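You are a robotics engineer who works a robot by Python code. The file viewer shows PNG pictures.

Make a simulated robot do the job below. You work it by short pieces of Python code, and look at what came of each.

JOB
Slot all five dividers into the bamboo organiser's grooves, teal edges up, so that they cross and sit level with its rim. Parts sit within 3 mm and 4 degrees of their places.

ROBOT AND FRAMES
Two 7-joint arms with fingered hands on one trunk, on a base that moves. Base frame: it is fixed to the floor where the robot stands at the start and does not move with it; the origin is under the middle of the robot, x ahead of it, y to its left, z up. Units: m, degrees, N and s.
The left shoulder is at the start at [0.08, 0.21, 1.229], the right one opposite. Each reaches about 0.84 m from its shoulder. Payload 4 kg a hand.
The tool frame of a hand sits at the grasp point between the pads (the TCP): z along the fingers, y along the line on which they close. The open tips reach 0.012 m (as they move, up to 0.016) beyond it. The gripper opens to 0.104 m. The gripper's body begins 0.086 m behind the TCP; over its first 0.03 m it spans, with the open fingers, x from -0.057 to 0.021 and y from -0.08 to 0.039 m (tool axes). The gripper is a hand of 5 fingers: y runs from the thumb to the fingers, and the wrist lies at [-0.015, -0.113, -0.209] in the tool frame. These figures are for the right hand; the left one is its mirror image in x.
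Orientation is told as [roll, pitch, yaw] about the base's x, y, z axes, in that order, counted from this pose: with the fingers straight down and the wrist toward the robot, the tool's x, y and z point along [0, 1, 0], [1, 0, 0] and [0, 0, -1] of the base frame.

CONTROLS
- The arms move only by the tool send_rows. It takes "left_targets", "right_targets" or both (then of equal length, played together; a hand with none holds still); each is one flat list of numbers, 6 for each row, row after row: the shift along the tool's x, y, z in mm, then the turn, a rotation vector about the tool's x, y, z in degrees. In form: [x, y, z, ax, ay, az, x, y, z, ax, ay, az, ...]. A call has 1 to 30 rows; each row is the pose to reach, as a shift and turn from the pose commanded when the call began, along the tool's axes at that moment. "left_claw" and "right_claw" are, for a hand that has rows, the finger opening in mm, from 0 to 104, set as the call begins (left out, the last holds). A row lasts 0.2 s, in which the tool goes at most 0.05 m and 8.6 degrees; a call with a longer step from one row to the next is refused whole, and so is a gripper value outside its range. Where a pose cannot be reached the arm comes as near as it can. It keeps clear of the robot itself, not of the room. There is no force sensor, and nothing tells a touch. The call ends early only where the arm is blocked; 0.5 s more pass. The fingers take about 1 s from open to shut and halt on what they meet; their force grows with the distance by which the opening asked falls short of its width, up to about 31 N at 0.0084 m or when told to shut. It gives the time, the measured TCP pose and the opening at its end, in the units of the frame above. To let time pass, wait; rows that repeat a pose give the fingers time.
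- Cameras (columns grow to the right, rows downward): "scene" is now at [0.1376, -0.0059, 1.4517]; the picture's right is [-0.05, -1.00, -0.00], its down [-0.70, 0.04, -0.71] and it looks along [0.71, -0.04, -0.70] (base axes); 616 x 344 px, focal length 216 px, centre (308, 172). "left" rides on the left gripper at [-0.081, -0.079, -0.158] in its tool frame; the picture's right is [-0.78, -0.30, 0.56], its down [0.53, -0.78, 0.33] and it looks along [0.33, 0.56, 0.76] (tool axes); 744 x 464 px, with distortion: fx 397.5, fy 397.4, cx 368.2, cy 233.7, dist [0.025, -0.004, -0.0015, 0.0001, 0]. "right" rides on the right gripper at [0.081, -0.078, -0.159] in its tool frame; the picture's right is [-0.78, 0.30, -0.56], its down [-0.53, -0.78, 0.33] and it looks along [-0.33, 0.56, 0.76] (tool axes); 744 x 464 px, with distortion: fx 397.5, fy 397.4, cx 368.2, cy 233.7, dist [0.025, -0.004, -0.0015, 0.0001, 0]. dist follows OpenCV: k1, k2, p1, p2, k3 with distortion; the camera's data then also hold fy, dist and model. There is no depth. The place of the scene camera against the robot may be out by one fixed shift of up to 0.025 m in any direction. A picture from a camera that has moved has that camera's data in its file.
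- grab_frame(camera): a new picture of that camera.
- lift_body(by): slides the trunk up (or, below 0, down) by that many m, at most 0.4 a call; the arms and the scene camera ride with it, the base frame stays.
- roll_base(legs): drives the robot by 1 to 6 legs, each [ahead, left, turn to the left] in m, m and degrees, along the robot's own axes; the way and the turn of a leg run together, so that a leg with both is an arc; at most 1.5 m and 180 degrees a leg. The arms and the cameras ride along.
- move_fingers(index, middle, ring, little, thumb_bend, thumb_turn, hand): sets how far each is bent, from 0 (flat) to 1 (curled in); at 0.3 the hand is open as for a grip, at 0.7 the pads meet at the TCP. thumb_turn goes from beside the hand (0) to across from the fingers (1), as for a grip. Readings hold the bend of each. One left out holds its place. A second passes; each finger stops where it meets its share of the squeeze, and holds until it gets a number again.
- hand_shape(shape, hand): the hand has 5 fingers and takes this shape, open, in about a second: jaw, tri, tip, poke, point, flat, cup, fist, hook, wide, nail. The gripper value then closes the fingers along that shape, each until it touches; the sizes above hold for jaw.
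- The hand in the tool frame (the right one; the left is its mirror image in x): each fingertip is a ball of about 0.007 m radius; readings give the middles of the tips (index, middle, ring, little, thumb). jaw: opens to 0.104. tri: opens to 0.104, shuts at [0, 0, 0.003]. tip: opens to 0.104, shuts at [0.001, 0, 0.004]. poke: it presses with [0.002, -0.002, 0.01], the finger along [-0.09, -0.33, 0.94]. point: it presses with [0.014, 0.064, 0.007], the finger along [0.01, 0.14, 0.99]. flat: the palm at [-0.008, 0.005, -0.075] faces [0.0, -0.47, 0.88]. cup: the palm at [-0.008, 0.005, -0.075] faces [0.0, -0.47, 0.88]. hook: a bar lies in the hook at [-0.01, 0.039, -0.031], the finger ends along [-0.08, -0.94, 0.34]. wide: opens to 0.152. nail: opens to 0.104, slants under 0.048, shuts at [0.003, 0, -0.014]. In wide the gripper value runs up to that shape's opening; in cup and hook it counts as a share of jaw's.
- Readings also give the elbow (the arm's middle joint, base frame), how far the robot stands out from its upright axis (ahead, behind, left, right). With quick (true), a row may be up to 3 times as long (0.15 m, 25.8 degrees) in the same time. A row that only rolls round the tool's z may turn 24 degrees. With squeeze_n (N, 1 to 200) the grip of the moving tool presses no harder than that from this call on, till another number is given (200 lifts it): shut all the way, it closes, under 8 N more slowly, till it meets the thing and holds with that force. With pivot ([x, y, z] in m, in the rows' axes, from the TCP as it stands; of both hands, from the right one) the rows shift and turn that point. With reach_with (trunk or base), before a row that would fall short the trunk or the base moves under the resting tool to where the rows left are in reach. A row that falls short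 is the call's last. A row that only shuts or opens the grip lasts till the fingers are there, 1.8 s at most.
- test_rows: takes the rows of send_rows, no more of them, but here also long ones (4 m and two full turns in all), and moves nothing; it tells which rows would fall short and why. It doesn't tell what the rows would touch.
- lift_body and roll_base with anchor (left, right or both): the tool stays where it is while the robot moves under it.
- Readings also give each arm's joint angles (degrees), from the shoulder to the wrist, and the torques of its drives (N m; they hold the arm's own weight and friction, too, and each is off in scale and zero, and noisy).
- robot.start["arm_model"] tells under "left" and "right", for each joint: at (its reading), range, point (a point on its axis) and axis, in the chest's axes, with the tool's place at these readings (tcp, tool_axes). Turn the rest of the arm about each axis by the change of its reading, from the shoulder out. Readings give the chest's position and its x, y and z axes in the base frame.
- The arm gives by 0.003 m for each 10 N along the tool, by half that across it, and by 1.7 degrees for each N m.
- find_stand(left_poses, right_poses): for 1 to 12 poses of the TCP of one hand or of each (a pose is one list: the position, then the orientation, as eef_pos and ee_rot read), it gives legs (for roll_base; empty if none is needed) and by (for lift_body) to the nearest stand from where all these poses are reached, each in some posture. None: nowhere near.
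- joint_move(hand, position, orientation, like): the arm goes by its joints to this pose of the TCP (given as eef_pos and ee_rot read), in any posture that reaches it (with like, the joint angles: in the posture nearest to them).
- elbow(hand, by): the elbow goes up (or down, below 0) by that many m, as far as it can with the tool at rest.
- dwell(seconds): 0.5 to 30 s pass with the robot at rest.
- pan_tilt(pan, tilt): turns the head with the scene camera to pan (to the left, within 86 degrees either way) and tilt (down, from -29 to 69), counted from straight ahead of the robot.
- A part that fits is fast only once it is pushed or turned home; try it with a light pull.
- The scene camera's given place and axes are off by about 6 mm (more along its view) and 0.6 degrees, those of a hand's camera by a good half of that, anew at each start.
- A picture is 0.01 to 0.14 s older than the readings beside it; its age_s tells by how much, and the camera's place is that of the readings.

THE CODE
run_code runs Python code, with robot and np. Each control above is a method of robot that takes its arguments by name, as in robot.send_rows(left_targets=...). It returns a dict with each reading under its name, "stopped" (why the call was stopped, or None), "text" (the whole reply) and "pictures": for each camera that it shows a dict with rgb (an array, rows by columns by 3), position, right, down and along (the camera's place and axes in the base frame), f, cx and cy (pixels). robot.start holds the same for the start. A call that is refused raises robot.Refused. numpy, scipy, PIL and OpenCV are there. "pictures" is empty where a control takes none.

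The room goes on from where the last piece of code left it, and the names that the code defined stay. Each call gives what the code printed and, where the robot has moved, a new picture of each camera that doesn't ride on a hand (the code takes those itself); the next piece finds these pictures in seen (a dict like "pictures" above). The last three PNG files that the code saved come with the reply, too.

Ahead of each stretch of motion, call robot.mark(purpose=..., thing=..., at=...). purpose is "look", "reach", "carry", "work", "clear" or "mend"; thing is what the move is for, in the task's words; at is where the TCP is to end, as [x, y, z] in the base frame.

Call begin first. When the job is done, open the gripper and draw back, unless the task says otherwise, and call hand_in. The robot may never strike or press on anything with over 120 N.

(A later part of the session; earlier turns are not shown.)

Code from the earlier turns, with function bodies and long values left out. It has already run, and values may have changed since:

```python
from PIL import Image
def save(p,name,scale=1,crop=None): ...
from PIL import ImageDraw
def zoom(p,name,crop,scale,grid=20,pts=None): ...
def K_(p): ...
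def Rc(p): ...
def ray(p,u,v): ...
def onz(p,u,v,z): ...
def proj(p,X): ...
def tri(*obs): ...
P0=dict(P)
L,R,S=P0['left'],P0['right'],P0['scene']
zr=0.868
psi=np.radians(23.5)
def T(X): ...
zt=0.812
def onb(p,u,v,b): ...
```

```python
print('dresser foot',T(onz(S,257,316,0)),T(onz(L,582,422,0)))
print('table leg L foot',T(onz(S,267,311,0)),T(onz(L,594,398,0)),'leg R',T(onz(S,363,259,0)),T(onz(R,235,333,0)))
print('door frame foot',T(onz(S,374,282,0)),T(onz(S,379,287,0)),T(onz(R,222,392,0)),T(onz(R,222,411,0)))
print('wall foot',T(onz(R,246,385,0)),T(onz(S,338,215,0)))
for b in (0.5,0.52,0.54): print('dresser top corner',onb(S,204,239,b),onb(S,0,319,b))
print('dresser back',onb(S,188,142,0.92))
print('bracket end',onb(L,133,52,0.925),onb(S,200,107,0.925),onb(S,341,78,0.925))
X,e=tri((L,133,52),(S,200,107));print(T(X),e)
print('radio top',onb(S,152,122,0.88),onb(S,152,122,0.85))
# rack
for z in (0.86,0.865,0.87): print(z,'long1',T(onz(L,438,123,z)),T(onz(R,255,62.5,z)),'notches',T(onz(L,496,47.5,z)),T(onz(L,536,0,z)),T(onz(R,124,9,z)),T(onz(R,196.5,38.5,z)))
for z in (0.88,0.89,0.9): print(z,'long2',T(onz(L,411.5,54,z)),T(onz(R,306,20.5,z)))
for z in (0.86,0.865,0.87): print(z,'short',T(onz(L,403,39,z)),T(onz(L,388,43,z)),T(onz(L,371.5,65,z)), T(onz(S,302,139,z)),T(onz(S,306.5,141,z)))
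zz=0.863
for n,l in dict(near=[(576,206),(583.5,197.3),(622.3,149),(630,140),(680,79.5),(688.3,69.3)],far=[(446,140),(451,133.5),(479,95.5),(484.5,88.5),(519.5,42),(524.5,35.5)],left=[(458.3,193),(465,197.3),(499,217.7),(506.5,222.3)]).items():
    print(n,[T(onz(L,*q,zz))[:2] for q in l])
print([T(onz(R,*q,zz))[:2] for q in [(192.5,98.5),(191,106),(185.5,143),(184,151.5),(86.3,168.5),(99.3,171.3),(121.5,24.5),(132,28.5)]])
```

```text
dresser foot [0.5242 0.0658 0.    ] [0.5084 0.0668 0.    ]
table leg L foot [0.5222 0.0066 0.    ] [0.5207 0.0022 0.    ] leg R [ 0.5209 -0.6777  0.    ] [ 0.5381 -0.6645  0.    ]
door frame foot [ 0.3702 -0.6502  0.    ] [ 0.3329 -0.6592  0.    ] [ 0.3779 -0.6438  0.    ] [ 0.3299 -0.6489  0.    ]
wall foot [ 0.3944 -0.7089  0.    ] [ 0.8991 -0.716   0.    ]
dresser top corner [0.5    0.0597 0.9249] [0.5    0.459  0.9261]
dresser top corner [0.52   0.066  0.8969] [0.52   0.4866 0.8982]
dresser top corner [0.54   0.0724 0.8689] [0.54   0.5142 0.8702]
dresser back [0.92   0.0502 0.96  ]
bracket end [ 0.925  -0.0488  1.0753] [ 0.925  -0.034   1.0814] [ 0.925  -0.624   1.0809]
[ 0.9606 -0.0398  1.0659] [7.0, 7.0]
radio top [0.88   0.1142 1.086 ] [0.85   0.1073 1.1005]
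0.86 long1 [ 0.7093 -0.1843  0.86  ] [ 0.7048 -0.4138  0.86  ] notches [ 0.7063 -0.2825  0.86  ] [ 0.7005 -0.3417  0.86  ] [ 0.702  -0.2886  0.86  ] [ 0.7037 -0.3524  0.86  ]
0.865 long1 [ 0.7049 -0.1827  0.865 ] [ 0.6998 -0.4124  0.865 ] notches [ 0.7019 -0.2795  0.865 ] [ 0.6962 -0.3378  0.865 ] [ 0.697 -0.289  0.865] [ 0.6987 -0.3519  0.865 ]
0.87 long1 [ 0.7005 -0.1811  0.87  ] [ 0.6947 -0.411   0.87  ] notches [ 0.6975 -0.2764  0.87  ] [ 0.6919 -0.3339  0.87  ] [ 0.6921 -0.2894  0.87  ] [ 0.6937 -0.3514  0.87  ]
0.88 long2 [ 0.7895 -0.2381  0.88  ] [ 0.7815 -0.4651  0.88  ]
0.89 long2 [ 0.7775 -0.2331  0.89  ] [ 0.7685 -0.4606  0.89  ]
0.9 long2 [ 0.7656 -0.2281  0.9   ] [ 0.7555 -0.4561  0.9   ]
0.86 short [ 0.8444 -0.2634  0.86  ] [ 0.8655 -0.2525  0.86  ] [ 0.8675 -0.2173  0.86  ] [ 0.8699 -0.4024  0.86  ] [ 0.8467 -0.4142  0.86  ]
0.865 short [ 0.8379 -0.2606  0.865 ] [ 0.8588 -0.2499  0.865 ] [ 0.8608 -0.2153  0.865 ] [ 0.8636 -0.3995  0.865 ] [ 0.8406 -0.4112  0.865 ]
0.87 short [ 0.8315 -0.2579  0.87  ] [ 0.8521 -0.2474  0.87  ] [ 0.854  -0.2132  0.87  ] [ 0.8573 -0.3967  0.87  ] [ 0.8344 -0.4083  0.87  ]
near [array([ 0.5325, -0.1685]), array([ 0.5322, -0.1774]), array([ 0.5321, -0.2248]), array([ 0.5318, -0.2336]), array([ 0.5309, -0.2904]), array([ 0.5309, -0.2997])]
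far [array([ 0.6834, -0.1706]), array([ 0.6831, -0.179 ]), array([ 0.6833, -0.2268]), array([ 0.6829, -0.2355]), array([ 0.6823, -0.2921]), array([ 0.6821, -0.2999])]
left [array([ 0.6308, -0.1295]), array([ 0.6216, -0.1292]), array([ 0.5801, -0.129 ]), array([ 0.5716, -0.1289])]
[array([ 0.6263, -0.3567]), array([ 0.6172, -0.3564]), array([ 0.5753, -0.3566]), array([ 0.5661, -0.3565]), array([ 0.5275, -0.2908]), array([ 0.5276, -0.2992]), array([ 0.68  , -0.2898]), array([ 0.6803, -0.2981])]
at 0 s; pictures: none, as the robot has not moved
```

```python
from scipy.spatial.transform import Rotation as Rot, Slerp
from scipy.optimize import least_squares
AM=robot.start['arm_model']
R0=np.array([[0,1,0],[1,0,0],[0,0,-1.]]).T
def Rrpy(r): return Rot.from_euler('xyz',r,degrees=True).as_matrix()@R0
def rpy(Rm): return Rot.from_matrix(Rm@R0.T).as_euler('xyz',degrees=True)
def Rz(a): return Rot.from_euler('z',a,degrees=True).as_matrix()
def fk(h,q):
    m=AM[h];Rm=np.eye(3);t=np.zeros(3);pts=[]
    for i in range(7):
        p=np.array(m['point'][i]);a=np.array(m['axis'][i]);a=a/np.linalg.norm(a)
        pts.append(Rm@p+t)
        Ri=Rot.from_rotvec(a*np.radians(q[i]-m['at'][i])).as_matrix()
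        t=Rm@(p-Ri@p)+t;Rm=Rm@Ri
    return Rm@np.array(m['tcp'])+t,Rm@np.array(m['tool_axes']).T,np.array(pts)
def ik(h,p,Rm,q0,w=0.0005):
    lo,hi=np.array(AM[h]['range']).T
    def f(q):
        P_,R_,_=fk(h,q);return np.r_[(P_-p)*10,Rot.from_matrix(R_@Rm.T).as_rotvec(),w*np.radians(q-q0)*10]
    s=least_squares(f,np.clip(q0,lo+.01,hi-.01),bounds=(lo,hi));return s.x,np.linalg.norm(s.fun[:6])
PSI=23.5
Rt=Rz(PSI)
def W(X): return Rt@np.array(X,float)
b0,c0=0.17,-0.21
chest=np.array([b0+0.0034,c0,1.2292])
qR=np.array(AM['right']['at']);qL=np.array(AM['left']['at'])
for n,p,r in [('ready',(0.66,-0.30,0.94),(0,0,0)),('far',(0.87,-0.3,0.855),(0,0,0)),('long',(0.576,-0.243,0.90),(0,0,0)),('s mid',(0.62,-0.2,0.92),(0,0,45)),('s1',(0.603,-0.174,0.90),(0,0,90)),('s3',(0.603,-0.295,0.86),(0,0,90))]:
    qR,e=ik('right',np.array(p)-chest,Rrpy(r),qR);pts=fk('right',qR)[2]+chest
    print(n,qR.round(0),round(e,4),'elbow',pts[3],'wrist',pts[5])
camL=dict(p=np.array([-0.081,-0.079,-0.158]))
def camtool(p,pos,rot):
    Rm=Rrpy(rot);return Rm.T@(p['position']-np.array(pos)),Rm.T@Rc(p)
CT={'left':camtool(L,robot.start['left_eef_pos'],robot.start['left_ee_rot']),'right':camtool(R,robot.start['right_eef_pos'],robot.start['right_ee_rot'])}
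print(CT)
def virt(h,pos,Rm):
    t,Rr=CT[h];M=Rm@Rr;d=dict(P0[h]);d.update(position=np.array(pos)+Rm@t,right=M[:,0],down=M[:,1],along=M[:,2]);return d
def boxlines(lo,hi):
    c=[np.array([x,y,z]) for x in (lo[0],hi[0]) for y in (lo[1],hi[1]) for z in (lo[2],hi[2])]
    return [(c[i],c[j]) for i in range(8) for j in range(i+1,8) if bin(i^j).count('1')==1]
def drawl(im,cam,lines,col,sc=1,off=(0,0)):
    d=ImageDraw.Draw(im)
    for a,b in lines:
        X=np.linspace(a,b,8)
        if ((X-cam['position'])@cam['along']).min()<0.02: continue
        uv=(proj(cam,X)-np.array(off)+0.5)*sc;d.line([tuple(x) for x in uv],fill=col)
ims=[]
for p,r in [((0.57,-0.03,0.96),(0,-45,-35)),((0.57,-0.03,0.97),(0,-55,-40)),((0.58,-0.04,0.96),(-20,-45,-35)),((0.58,-0.03,0.96),(20,-45,-35))]:
    Rm=Rrpy(r);q,e=ik('left',np.array(p)-chest,Rm,qL);pts=fk('left',q)[2]+chest
    cam=virt('left',p,Rm);print(p,r,q.round(0),round(e,4),'elbow',pts[3],'wrist',pts[5],'cam',cam['position'])
    im=Image.fromarray((L['rgb']*0.5).astype(np.uint8))
    drawl(im,cam,boxlines((0.519,-0.367,0.812),(0.688,-0.118,0.868)),(255,255,0))
    drawl(im,cam,boxlines((0.70,-0.456,0.812),(0.907,-0.2,0.865)),(0,255,255))
    drawl(im,cam,boxlines((0.574,-0.357,0.875),(0.578,-0.127,0.92)),(255,0,0))
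    ims.append(np.array(im))
Image.fromarray(np.vstack([np.hstack(ims[:2]),np.hstack(ims[2:])])).save('v.png')
```

```text
ready [ -4.  23. -18. 107.  -7. -95.  21.] 0.0 elbow [ 0.3504 -0.4186  0.9461] wrist [ 0.5465 -0.3151  1.1492]
far [ -6.  51. -14.  43.  -0. -58.  19.] 0.0001 elbow [ 0.4707 -0.4004  1.0262] wrist [ 0.7565 -0.3151  1.0642]
long [-16.   9. -23. 114. -19. -93.  34.] 0.0 elbow [ 0.2821 -0.4192  0.9306] wrist [ 0.4625 -0.2581  1.1092]
s mid [ -7.  22. -20. 103.  18. -88. -12.] 0.0 elbow [ 0.3473 -0.4144  0.9451] wrist [ 0.5504 -0.2909  1.1292]
s1 [ -6.  31. -20.  87.  43. -95. -53.] 0.0 elbow [ 0.3876 -0.413   0.9623] wrist [ 0.618  -0.2875  1.1092]
s3 [   9.   23.  -15.   89.   44. -103.  -72.] 0.0 elbow [ 0.3459 -0.4407  0.9454] wrist [ 0.618  -0.4085  1.0692]
{'left': (array([-0.0816, -0.0765, -0.1587]), array([[-0.7745,  0.5368,  0.3346],
       [-0.297 , -0.7757,  0.5568],
       [ 0.5585,  0.3319,  0.7603]])), 'right': (array([ 0.0817, -0.0784, -0.1585]), array([[-0.7754, -0.5356, -0.3347],
       [ 0.2962, -0.7764,  0.5562],
       [-0.5577,  0.3322,  0.7607]]))}
(0.57, -0.03, 0.96) (0, -45, -35) [ 28. -18.   8. 119.  80. -73. -75.] 0.0001 elbow [ 0.1544 -0.0541  0.9497] wrist [0.3917 0.1132 1.0278] cam [ 0.387  -0.0015  1.0181]
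(0.57, -0.03, 0.97) (0, -55, -40) [ 32. -15.   8. 111.  93. -79. -84.] 0.0001 elbow [ 0.1696 -0.0544  0.9449] wrist [0.3985 0.1335 0.9971] cam [0.3844 0.0192 0.9984]
(0.58, -0.04, 0.96) (-20, -45, -35) [ 19.  -3.  18. 105.  84. -89. -63.] 0.0001 elbow [ 0.2198 -0.0169  0.9308] wrist [0.4525 0.1538 1.0152] cam [0.4203 0.0444 1.0311]
(0.58, -0.03, 0.96) (20, -45, -35) [ 26. -31.  -1. 125.  77. -45. -93.] 0.0002 elbow [ 0.095  -0.0768  0.9837] wrist [0.3645 0.0508 1.0225] cam [ 0.3904 -0.0571  0.9916]
at 0 s; pictures: v.png
```

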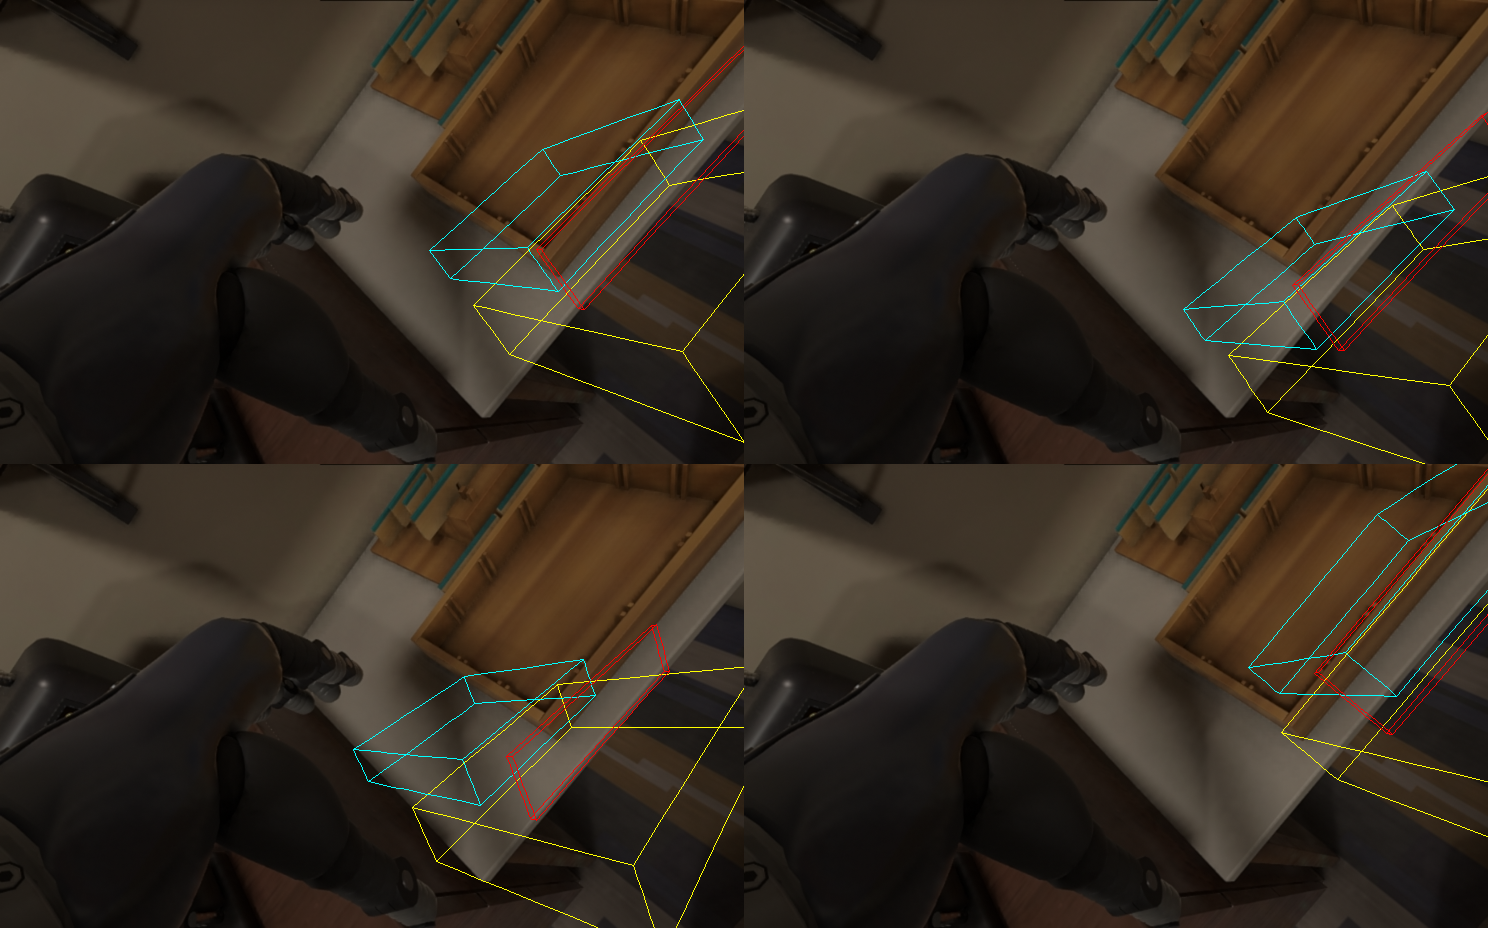

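```python
for c in ['left','right']:
    r=robot.grab_frame(camera=c);print(r[c+'_eef_pos'],r[c+'_ee_rot'],camtool(r['pictures'][c],r[c+'_eef_pos'],r[c+'_ee_rot'])[0], r['pictures'][c]['position'])
ims=[]
for p,r in [((0.50,-0.06,0.93),(-10,-25,-50)),((0.52,-0.06,0.93),(-10,-20,-55)),((0.50,-0.07,0.93),(0,-20,-50)),((0.53,-0.05,0.94),(-10,-15,-65))]:
    Rm=Rrpy(r);q,e=ik('left',np.array(p)-chest,Rm,qL);pts=fk('left',q)[2]+chest
    cam=virt('left',p,Rm);print(p,r,q.round(0),round(e,4),'elbow',pts[3],'wrist',pts[5],'cam',cam['position'])
    im=Image.fromarray((L['rgb']*0.5).astype(np.uint8))
    drawl(im,cam,boxlines((0.519,-0.367,0.812),(0.688,-0.118,0.868)),(255,255,0))
    drawl(im,cam,boxlines((0.70,-0.456,0.812),(0.907,-0.2,0.865)),(0,255,255))
    drawl(im,cam,boxlines((0.574,-0.357,0.875),(0.578,-0.127,0.92)),(255,0,0))
    ims.append(np.array(im))
Image.fromarray(np.vstack([np.hstack(ims[:2]),np.hstack(ims[2:])])).save('v.png')
ims=[]
for p,r in [((0.66,-0.30,0.94),(0,0,0)),((0.70,-0.30,0.93),(0,0,0)),((0.68,-0.3,0.94),(0,-15,0)),((0.70,-0.34,0.93),(0,-10,0))]:
    Rm=Rrpy(r);q,e=ik('right',np.array(p)-chest,Rm,np.array(AM['right']['at']));pts=fk('right',q)[2]+chest
    cam=virt('right',p,Rm);print(p,r,q.round(0),round(e,4),'elbow',pts[3],'wrist',pts[5],'cam',cam['position'])
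    im=Image.fromarray((R['rgb']*0.5).astype(np.uint8))
    drawl(im,cam,boxlines((0.519,-0.367,0.812),(0.688,-0.118,0.868)),(255,255,0))
    drawl(im,cam,boxlines((0.70,-0.456,0.812),(0.907,-0.2,0.865)),(0,255,255))
    ims.append(np.array(im))
Image.fromarray(np.vstack([np.hstack(ims[:2]),np.hstack(ims[2:])])).save('v2.png')
```

```text
Traceback (most recent call last):
  File "code8", line 3, in <module>
    r=robot.grab_frame(camera=c);print(r[c+'_eef_pos'],r[c+'_ee_rot'],camtool(r['pictures'][c],r[c+'_eef_pos'],r[c+'_ee_rot'])[0], r['pictures'][c]['position'])
                                       ~^^^^^^^^^^^^^^
KeyError: 'left_eef_pos'
at 0 s; pictures: none, as the robot has not moved
```

```python
print(r.keys(),r['text']);print(robot.start['pictures'].keys())
ims=[]
for p,r in [((0.50,-0.06,0.93),(-10,-25,-50)),((0.52,-0.06,0.93),(-10,-20,-55)),((0.50,-0.07,0.93),(0,-20,-50)),((0.53,-0.05,0.94),(-10,-15,-65))]:
    Rm=Rrpy(r);q,e=ik('left',np.array(p)-chest,Rm,qL);pts=fk('left',q)[2]+chest
    cam=virt('left',p,Rm);print(p,r,q.round(0),round(e,4),'elbow',pts[3],'wrist',pts[5],'cam',cam['position'])
    im=Image.fromarray((L['rgb']*0.5).astype(np.uint8))
    drawl(im,cam,boxlines((0.519,-0.367,0.812),(0.688,-0.118,0.868)),(255,255,0))
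    drawl(im,cam,boxlines((0.70,-0.456,0.812),(0.907,-0.2,0.865)),(0,255,255))
    drawl(im,cam,boxlines((0.574,-0.357,0.875),(0.578,-0.127,0.92)),(255,0,0))
    ims.append(np.array(im))
Image.fromarray(np.vstack([np.hstack(ims[:2]),np.hstack(ims[2:])])).save('v.png')
ims=[]
for p,r in [((0.66,-0.30,0.94),(0,0,0)),((0.70,-0.30,0.93),(0,0,0)),((0.68,-0.3,0.94),(0,-15,0)),((0.70,-0.34,0.93),(0,-10,0))]:
    Rm=Rrpy(r);q,e=ik('right',np.array(p)-chest,Rm,np.array(AM['right']['at']));pts=fk('right',q)[2]+chest
    cam=virt('right',p,Rm);print(p,r,q.round(0),round(e,4),'elbow',pts[3],'wrist',pts[5],'cam',cam['position'])
    im=Image.fromarray((R['rgb']*0.5).astype(np.uint8))
    drawl(im,cam,boxlines((0.519,-0.367,0.812),(0.688,-0.118,0.868)),(255,255,0))
    drawl(im,cam,boxlines((0.70,-0.456,0.812),(0.907,-0.2,0.865)),(0,255,255))
    ims.append(np.array(im))
Image.fromarray(np.vstack([np.hstack(ims[:2]),np.hstack(ims[2:])])).save('v2.png')
```

```text
dict_keys(['stopped', 'text', 'taken', 'pictures']) taken
dict_keys(['scene', 'right', 'left'])
(0.5, -0.06, 0.93) (-10, -25, -50) [  18.   -9.   15.  121.   67. -101.  -61.] 0.0001 elbow [ 0.1876 -0.0258  0.9365] wrist [0.4178 0.1175 1.0664] cam [0.3687 0.0143 1.0521]
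(0.52, -0.06, 0.93) (-10, -20, -55) [  13.   -0.   16.  117.   61. -106.  -57.] 0.0001 elbow [ 0.233  -0.0094  0.9294] wrist [0.4608 0.1136 1.0824] cam [0.4021 0.0163 1.064 ]
(0.5, -0.07, 0.93) (0, -20, -50) [ 13. -16.  12. 130.  57. -90. -61.] 0.0001 elbow [ 0.1526 -0.0272  0.9463] wrist [0.397  0.0761 1.0878] cam [ 0.3564 -0.0258  1.0529]
(0.53, -0.05, 0.94) (-10, -15, -65) [  29.   11.   -5.  111.   61. -115.  -56.] 0.0001 elbow [0.2843 0.0207 0.9314] wrist [0.5077 0.1186 1.1071] cam [0.4323 0.0346 1.0848]
(0.66, -0.3, 0.94) (0, 0, 0) [ -4.  23. -18. 107.  -7. -95.  21.] 0.0 elbow [ 0.3504 -0.4186  0.9461] wrist [ 0.5465 -0.3151  1.1492] cam [ 0.5816 -0.2183  1.0985]
(0.7, -0.3, 0.93) (0, 0, 0) [ -4.  27. -17.  98.  -5. -90.  20.] 0.0 elbow [ 0.3719 -0.4166  0.9547] wrist [ 0.5865 -0.3151  1.1392] cam [ 0.6216 -0.2183  1.0885]
(0.68, -0.3, 0.94) (0, -15, 0) [ -4.  13. -20. 111. -16. -75.  23.] 0.0001 elbow [ 0.3008 -0.4237  0.9332] wrist [ 0.5162 -0.3151  1.1127] cam [ 0.5633 -0.2183  1.0728]
(0.7, -0.34, 0.93) (0, -10, 0) [  1.  17. -15. 106.  -7. -77.  14.] 0.0 elbow [ 0.321  -0.4264  0.9374] wrist [ 0.5519 -0.3551  1.1163] cam [ 0.5953 -0.2583  1.0724]
at 0 s; pictures: v.png, v2.png
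```

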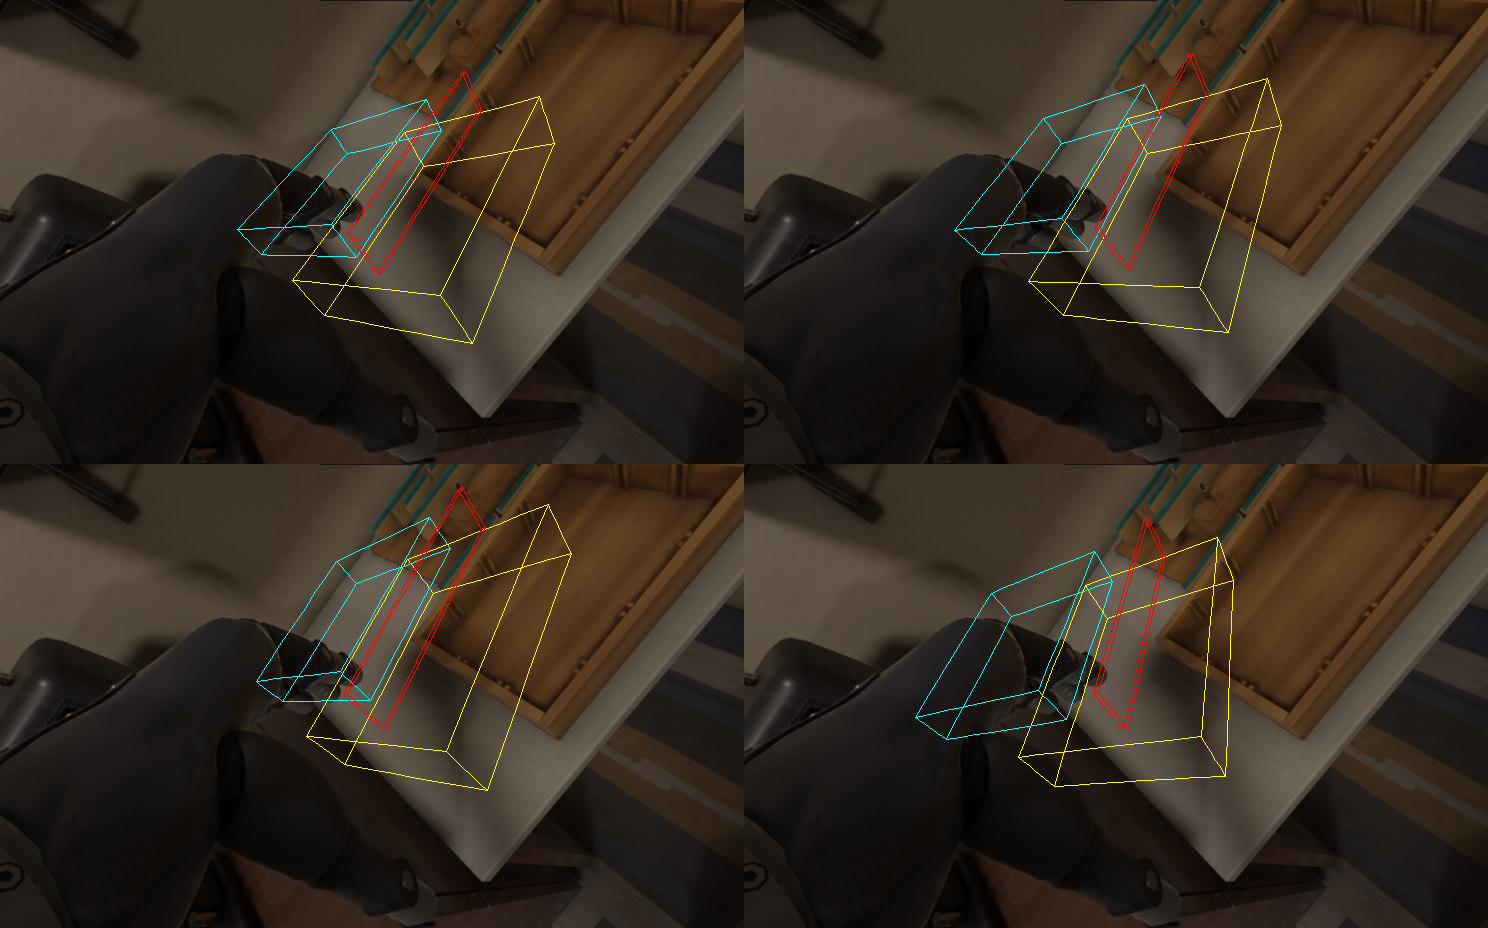

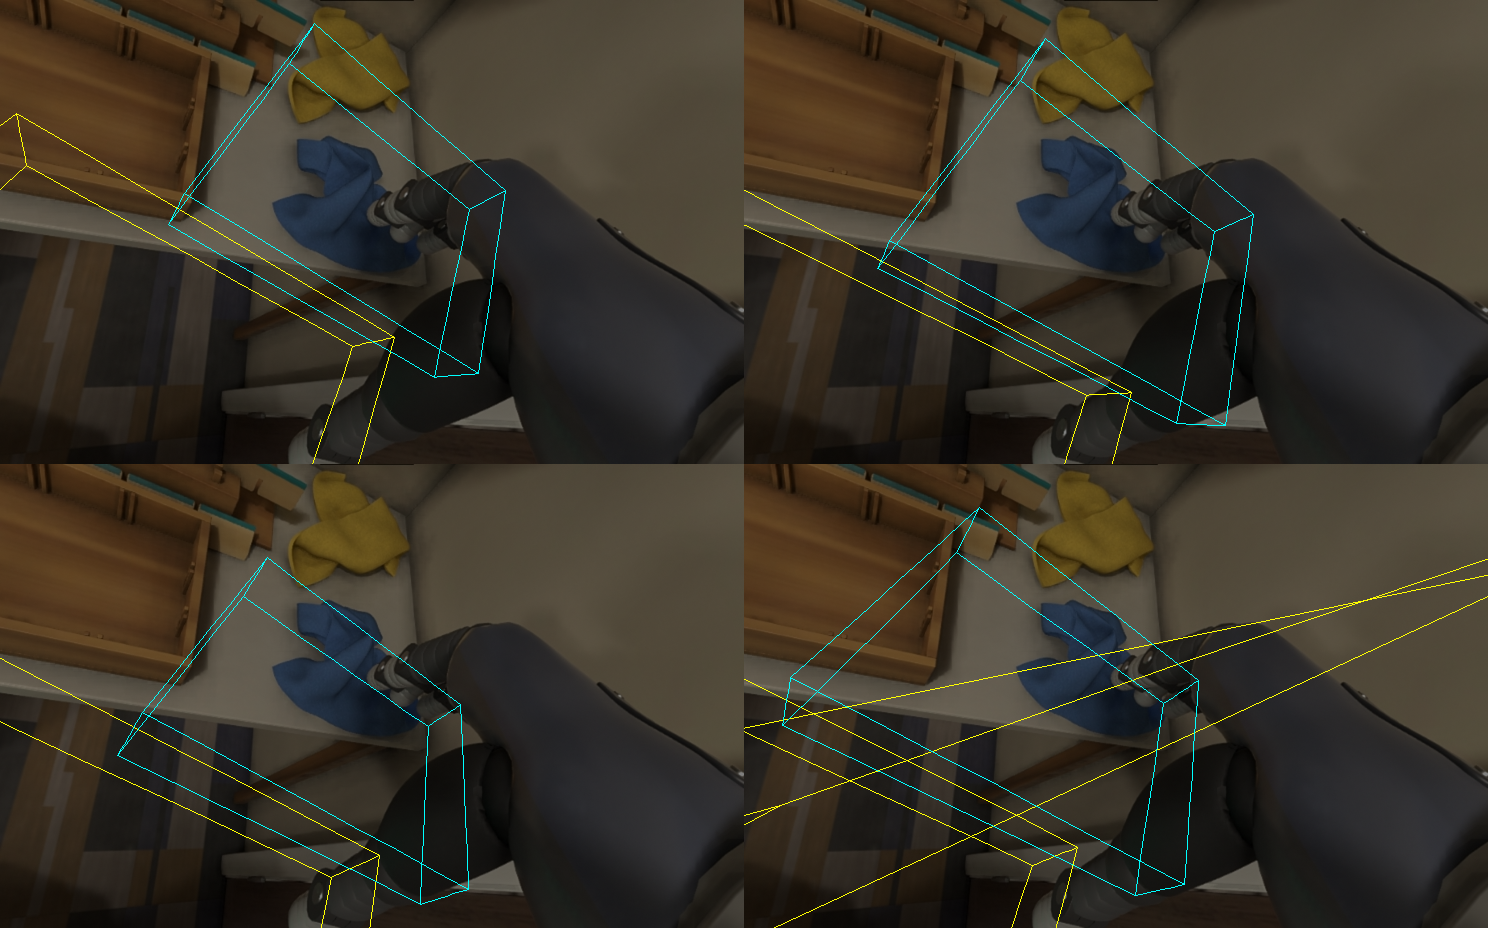

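```python
LAST=dict(robot.start)
CMD={h:(np.array(LAST[h+'_eef_pos']),Rrpy(LAST[h+'_ee_rot'])) for h in ('left','right')}
def rows_from(p0,Rm0,poses):
    out=[]
    for p,Rm in poses:
        out+=list(Rm0.T@(np.array(p)-p0)*1000)+list(Rot.from_matrix(Rm0.T@Rm).as_rotvec(degrees=True))
    return [round(float(x),3) for x in out]
def line(p0,Rm0,p1,Rm1,n,ease=True):
    s=np.arange(1,n+1)/n
    if ease: s=0.5*s+0.5*(3*s**2-2*s**3)
    sl=Slerp([0,1],Rot.from_matrix([Rm0,Rm1]))
    return [(p0+(np.array(p1)-p0)*x,sl(min(x,1)).as_matrix()) for x in s]
def show(r):
    global LAST
    LAST=r
    print('t',r['time_s'],'stopped',r['stopped'],'base',r['robot x, y, heading'],'chest',r['chest position'])
    for h in ('left','right'):
        if h+'_eef_pos' in r: print(h,T(r[h+'_eef_pos']),rpy(Rt.T@Rrpy(r[h+'_ee_rot'])).round(1),'gap',r[h+'_finger_gap'],'q',r[h+'_joint angles'],'elbow',T(r[h+'_elbow']))
pl,Rl=np.array([0.37,0.15,0.935]),Rrpy((0,-28,-38))
pr,Rr=np.array([0.51,-0.19,0.945]),Rrpy((0,0,0))
lt=rows_from(*CMD['left'],line(*CMD['left'],pl,Rl,8));rt=rows_from(*CMD['right'],line(*CMD['right'],pr,Rr,8))
print(robot.test_rows(left_targets=lt,right_targets=rt)['text'])
```

```text
every row is in reach
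left fingertips at the last pose, as now bent (base frame): [[0.408, 0.113, 0.96], [0.419, 0.126, 0.96], [0.429, 0.14, 0.964], [0.429, 0.159, 0.979], [0.33, 0.182, 0.906]]
right fingertips at the last pose, as now bent (base frame): [[0.567, -0.184, 0.942], [0.568, -0.201, 0.941], [0.568, -0.218, 0.945], [0.566, -0.233, 0.964], [0.45, -0.19, 0.943]]
at 0 s; pictures: scene
```

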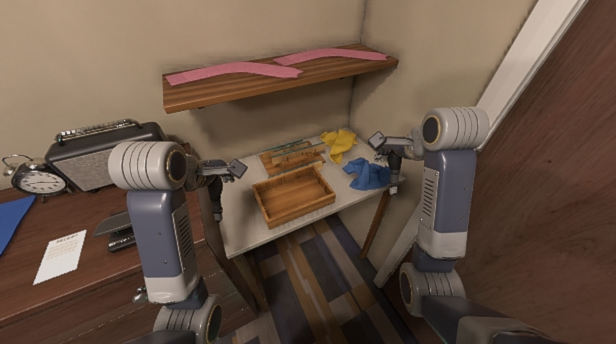

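```python
robot.mark(purpose='reach',thing='dividers',at=[float(x) for x in W((0.68,-0.40,0.945))])
r=robot.send_rows(left_targets=lt,right_targets=rt,left_claw=30,right_claw=30);show(r)
P1={c:robot.grab_frame(camera=c)['pictures'][c] for c in ('left','right','scene')};RD1=r
d=W((0.17,-0.21,0))[:2];th=np.radians(PSI)
V=np.array([[np.sin(th)/th,-(1-np.cos(th))/th],[(1-np.cos(th))/th,np.sin(th)/th]])
leg=np.linalg.solve(V,d);print(leg)
if r['stopped'] is None:
    r=robot.roll_base(legs=[[float(leg[0]),float(leg[1]),PSI]]);show(r);print(r['text'])
P2={c:robot.grab_frame(camera=c)['pictures'][c] for c in ('left','right','scene')};RD2=r
save(P2['left'],'l.png',2);save(P2['right'],'r.png',2)
```

```text
t 2.7 stopped None base [-0.0007, 0.0007, 0.0] chest [0.0026, -0.0004, 1.2287]
left [ 0.3989 -0.0076  0.9336] [  0.  -28.3 -61.3] gap 0.0305 q [9.1, -20.6, 14.7, 127.8, 60.7, -71.4, -59.5] elbow [0.0373 0.1878 0.9559]
right [ 0.3899 -0.3764  0.9454] [  0.    0.1 -23.5] gap 0.0309 q [7.2, 23.2, -9.8, 107.7, 2.0, -93.6, 4.0] elbow [ 0.0747 -0.2784  0.946 ]
[ 0.2107 -0.1722]
t 5.3 stopped None base [0.2518, -0.124, 24.2] chest [0.2509, -0.1235, 1.2286]
left [ 0.5461 -0.0594  0.9347] [  0.  -28.  -37.3] gap 0.0305 q [9.0, -20.5, 14.8, 127.9, 60.5, -71.7, -59.3] elbow [ 0.1356 -0.0266  0.954 ]
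right [ 0.6885 -0.3989  0.9451] [0.1 0.1 0.4] gap 0.031 q [7.2, 23.2, -9.8, 107.7, 2.0, -93.6, 4.0] elbow [ 0.3581 -0.4362  0.9471]
time_s: 5.3
left_eef_pos: [0.5245, 0.1633, 0.9347]
left_ee_rot: [0.0, -28.0, -13.8]
left_finger_gap: 0.0305
left_shape: jaw
left_bend: [0.59, 0.59, 0.58, 0.58, 0.58, 1.0]
left_fingertips: [[-0.0062, 0.0221, 0.0039], [0.0114, 0.0216, 0.004], [0.027, 0.0233, 0.0], [0.0434, 0.0249, -0.0124], [0.0004, -0.0225, 0.0027]]
left_joint angles: [9.0, -20.5, 14.8, 127.9, 60.5, -71.7, -59.3]
left_joint torques: [0.81, 0.14, 0.39, 8.44, 1.03, 0.69, -0.05]
left_elbow: [0.135, 0.0297, 0.954]
right_eef_pos: [0.7905, -0.0913, 0.9451]
right_ee_rot: [0.1, 0.1, 23.9]
right_finger_gap: 0.031
right_shape: jaw
right_bend: [0.59, 0.58, 0.58, 0.58, 0.58, 1.0]
right_fingertips: [[0.0062, 0.0226, 0.0039], [-0.011, 0.0217, 0.0038], [-0.027, 0.0223, -0.0001], [-0.0432, 0.0255, -0.0125], [0.0, -0.0231, 0.0033]]
right_joint angles: [7.2, 23.2, -9.8, 107.7, 2.0, -93.6, 4.0]
right_joint torques: [0.17, 12.67, 0.4, 3.4, -0.14, 0.9, -0.02]
right_elbow: [0.5023, -0.2572, 0.9471]
trunk travel left (down, up): [-0.604, 0.236]
robot x, y, heading: [0.2518, -0.124, 24.2]
stands out: [0.568, 0.27, 0.346, 0.282]
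chest position: [0.2509, -0.1235, 1.2286]
chest axes: [[0.9132, 0.4074, -0.0014], [-0.4074, 0.9132, 0.0], [0.0013, 0.0006, 1.0]]
head pan, tilt: [-3.1, 44.4]
at 5 s; pictures: scene, l.png, r.png
```

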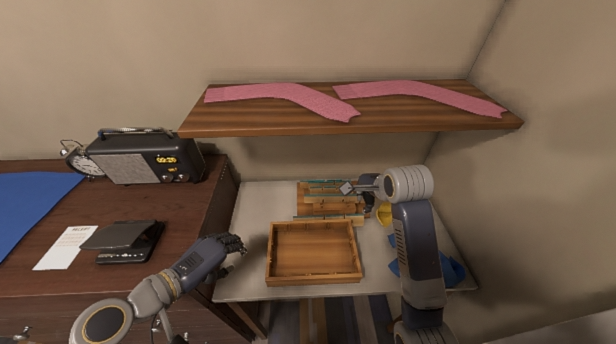

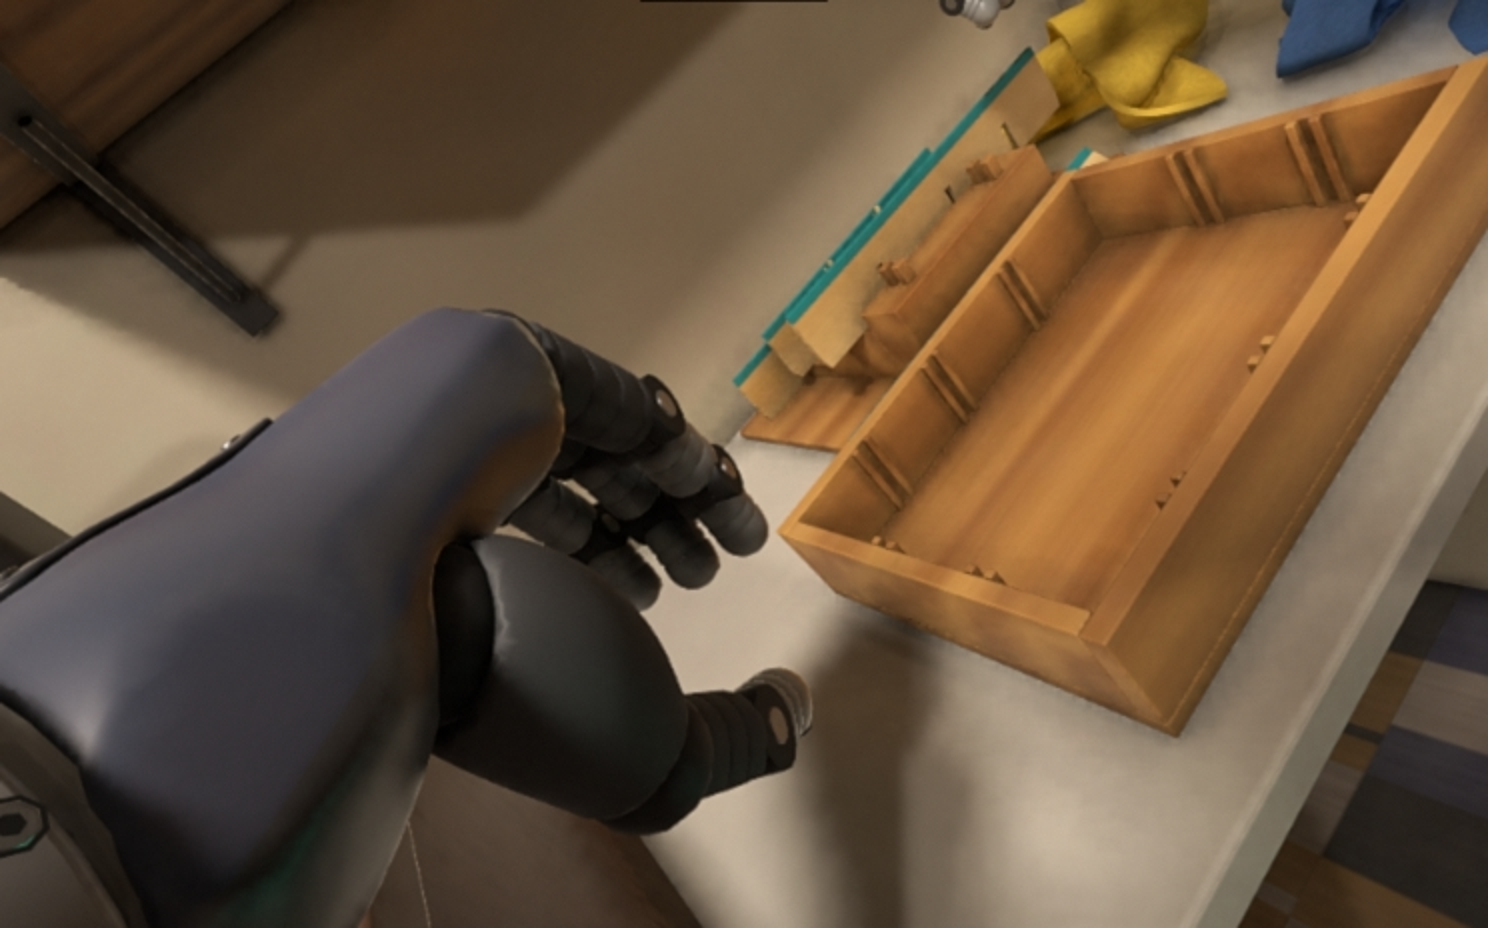

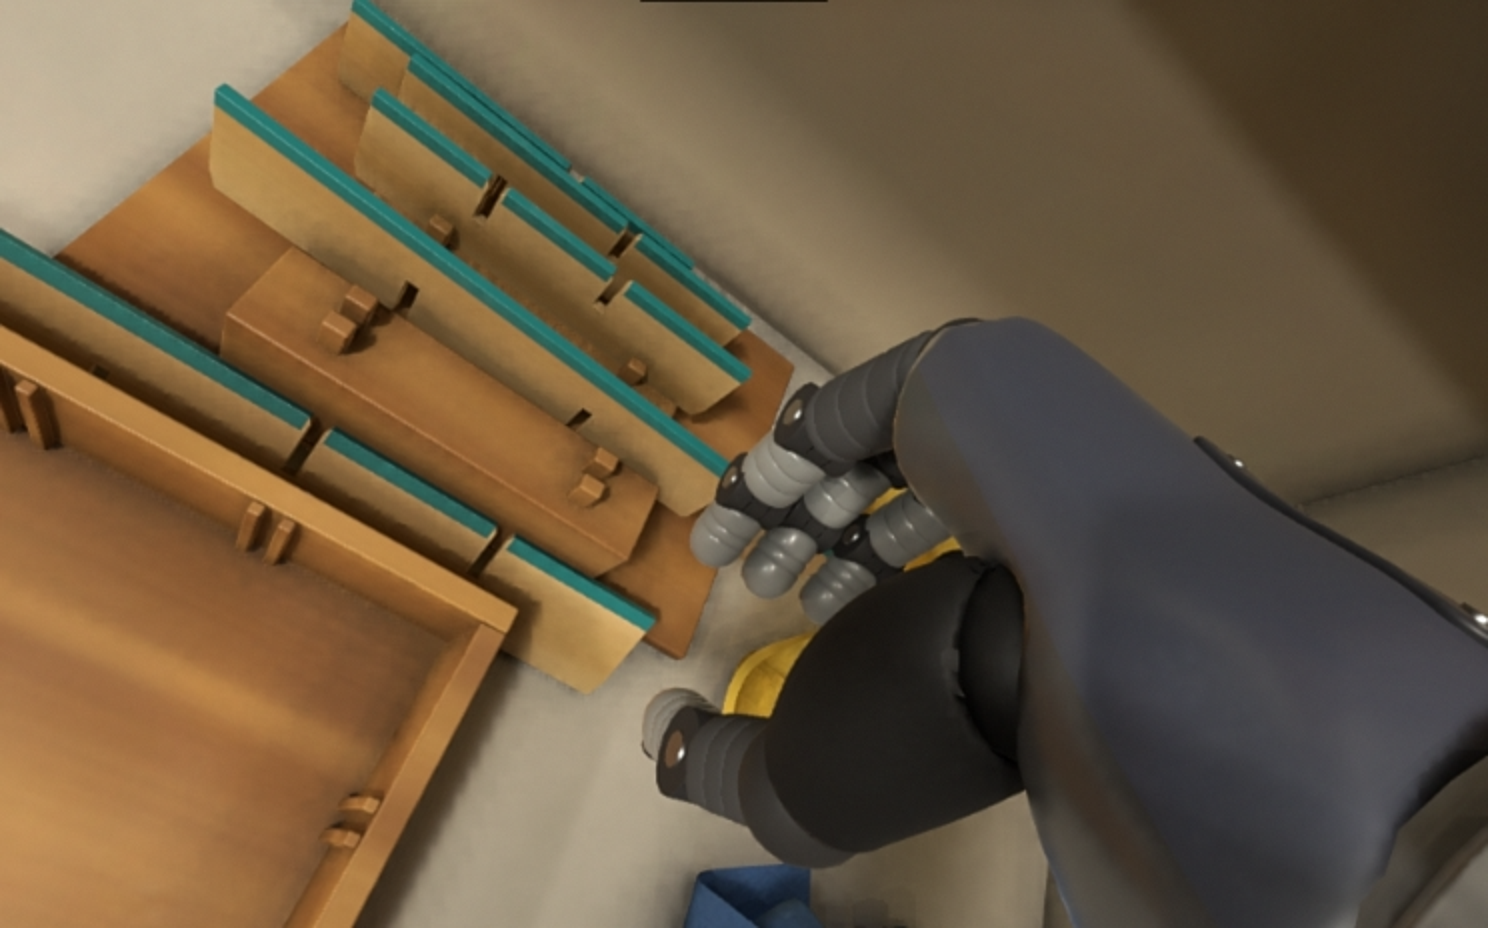

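```python
L,R,S=P2['left'],P2['right'],P2['scene']
zoom(R,'r.png',(90,0,410,240),4.8,grid=10)
zoom(R,'r2.png',(0,100,380,380),4,grid=10)
zoom(L,'l.png',(350,10,590,240),6,grid=10)
```

```text
at 5 s; pictures: r.png, r2.png, l.png
```

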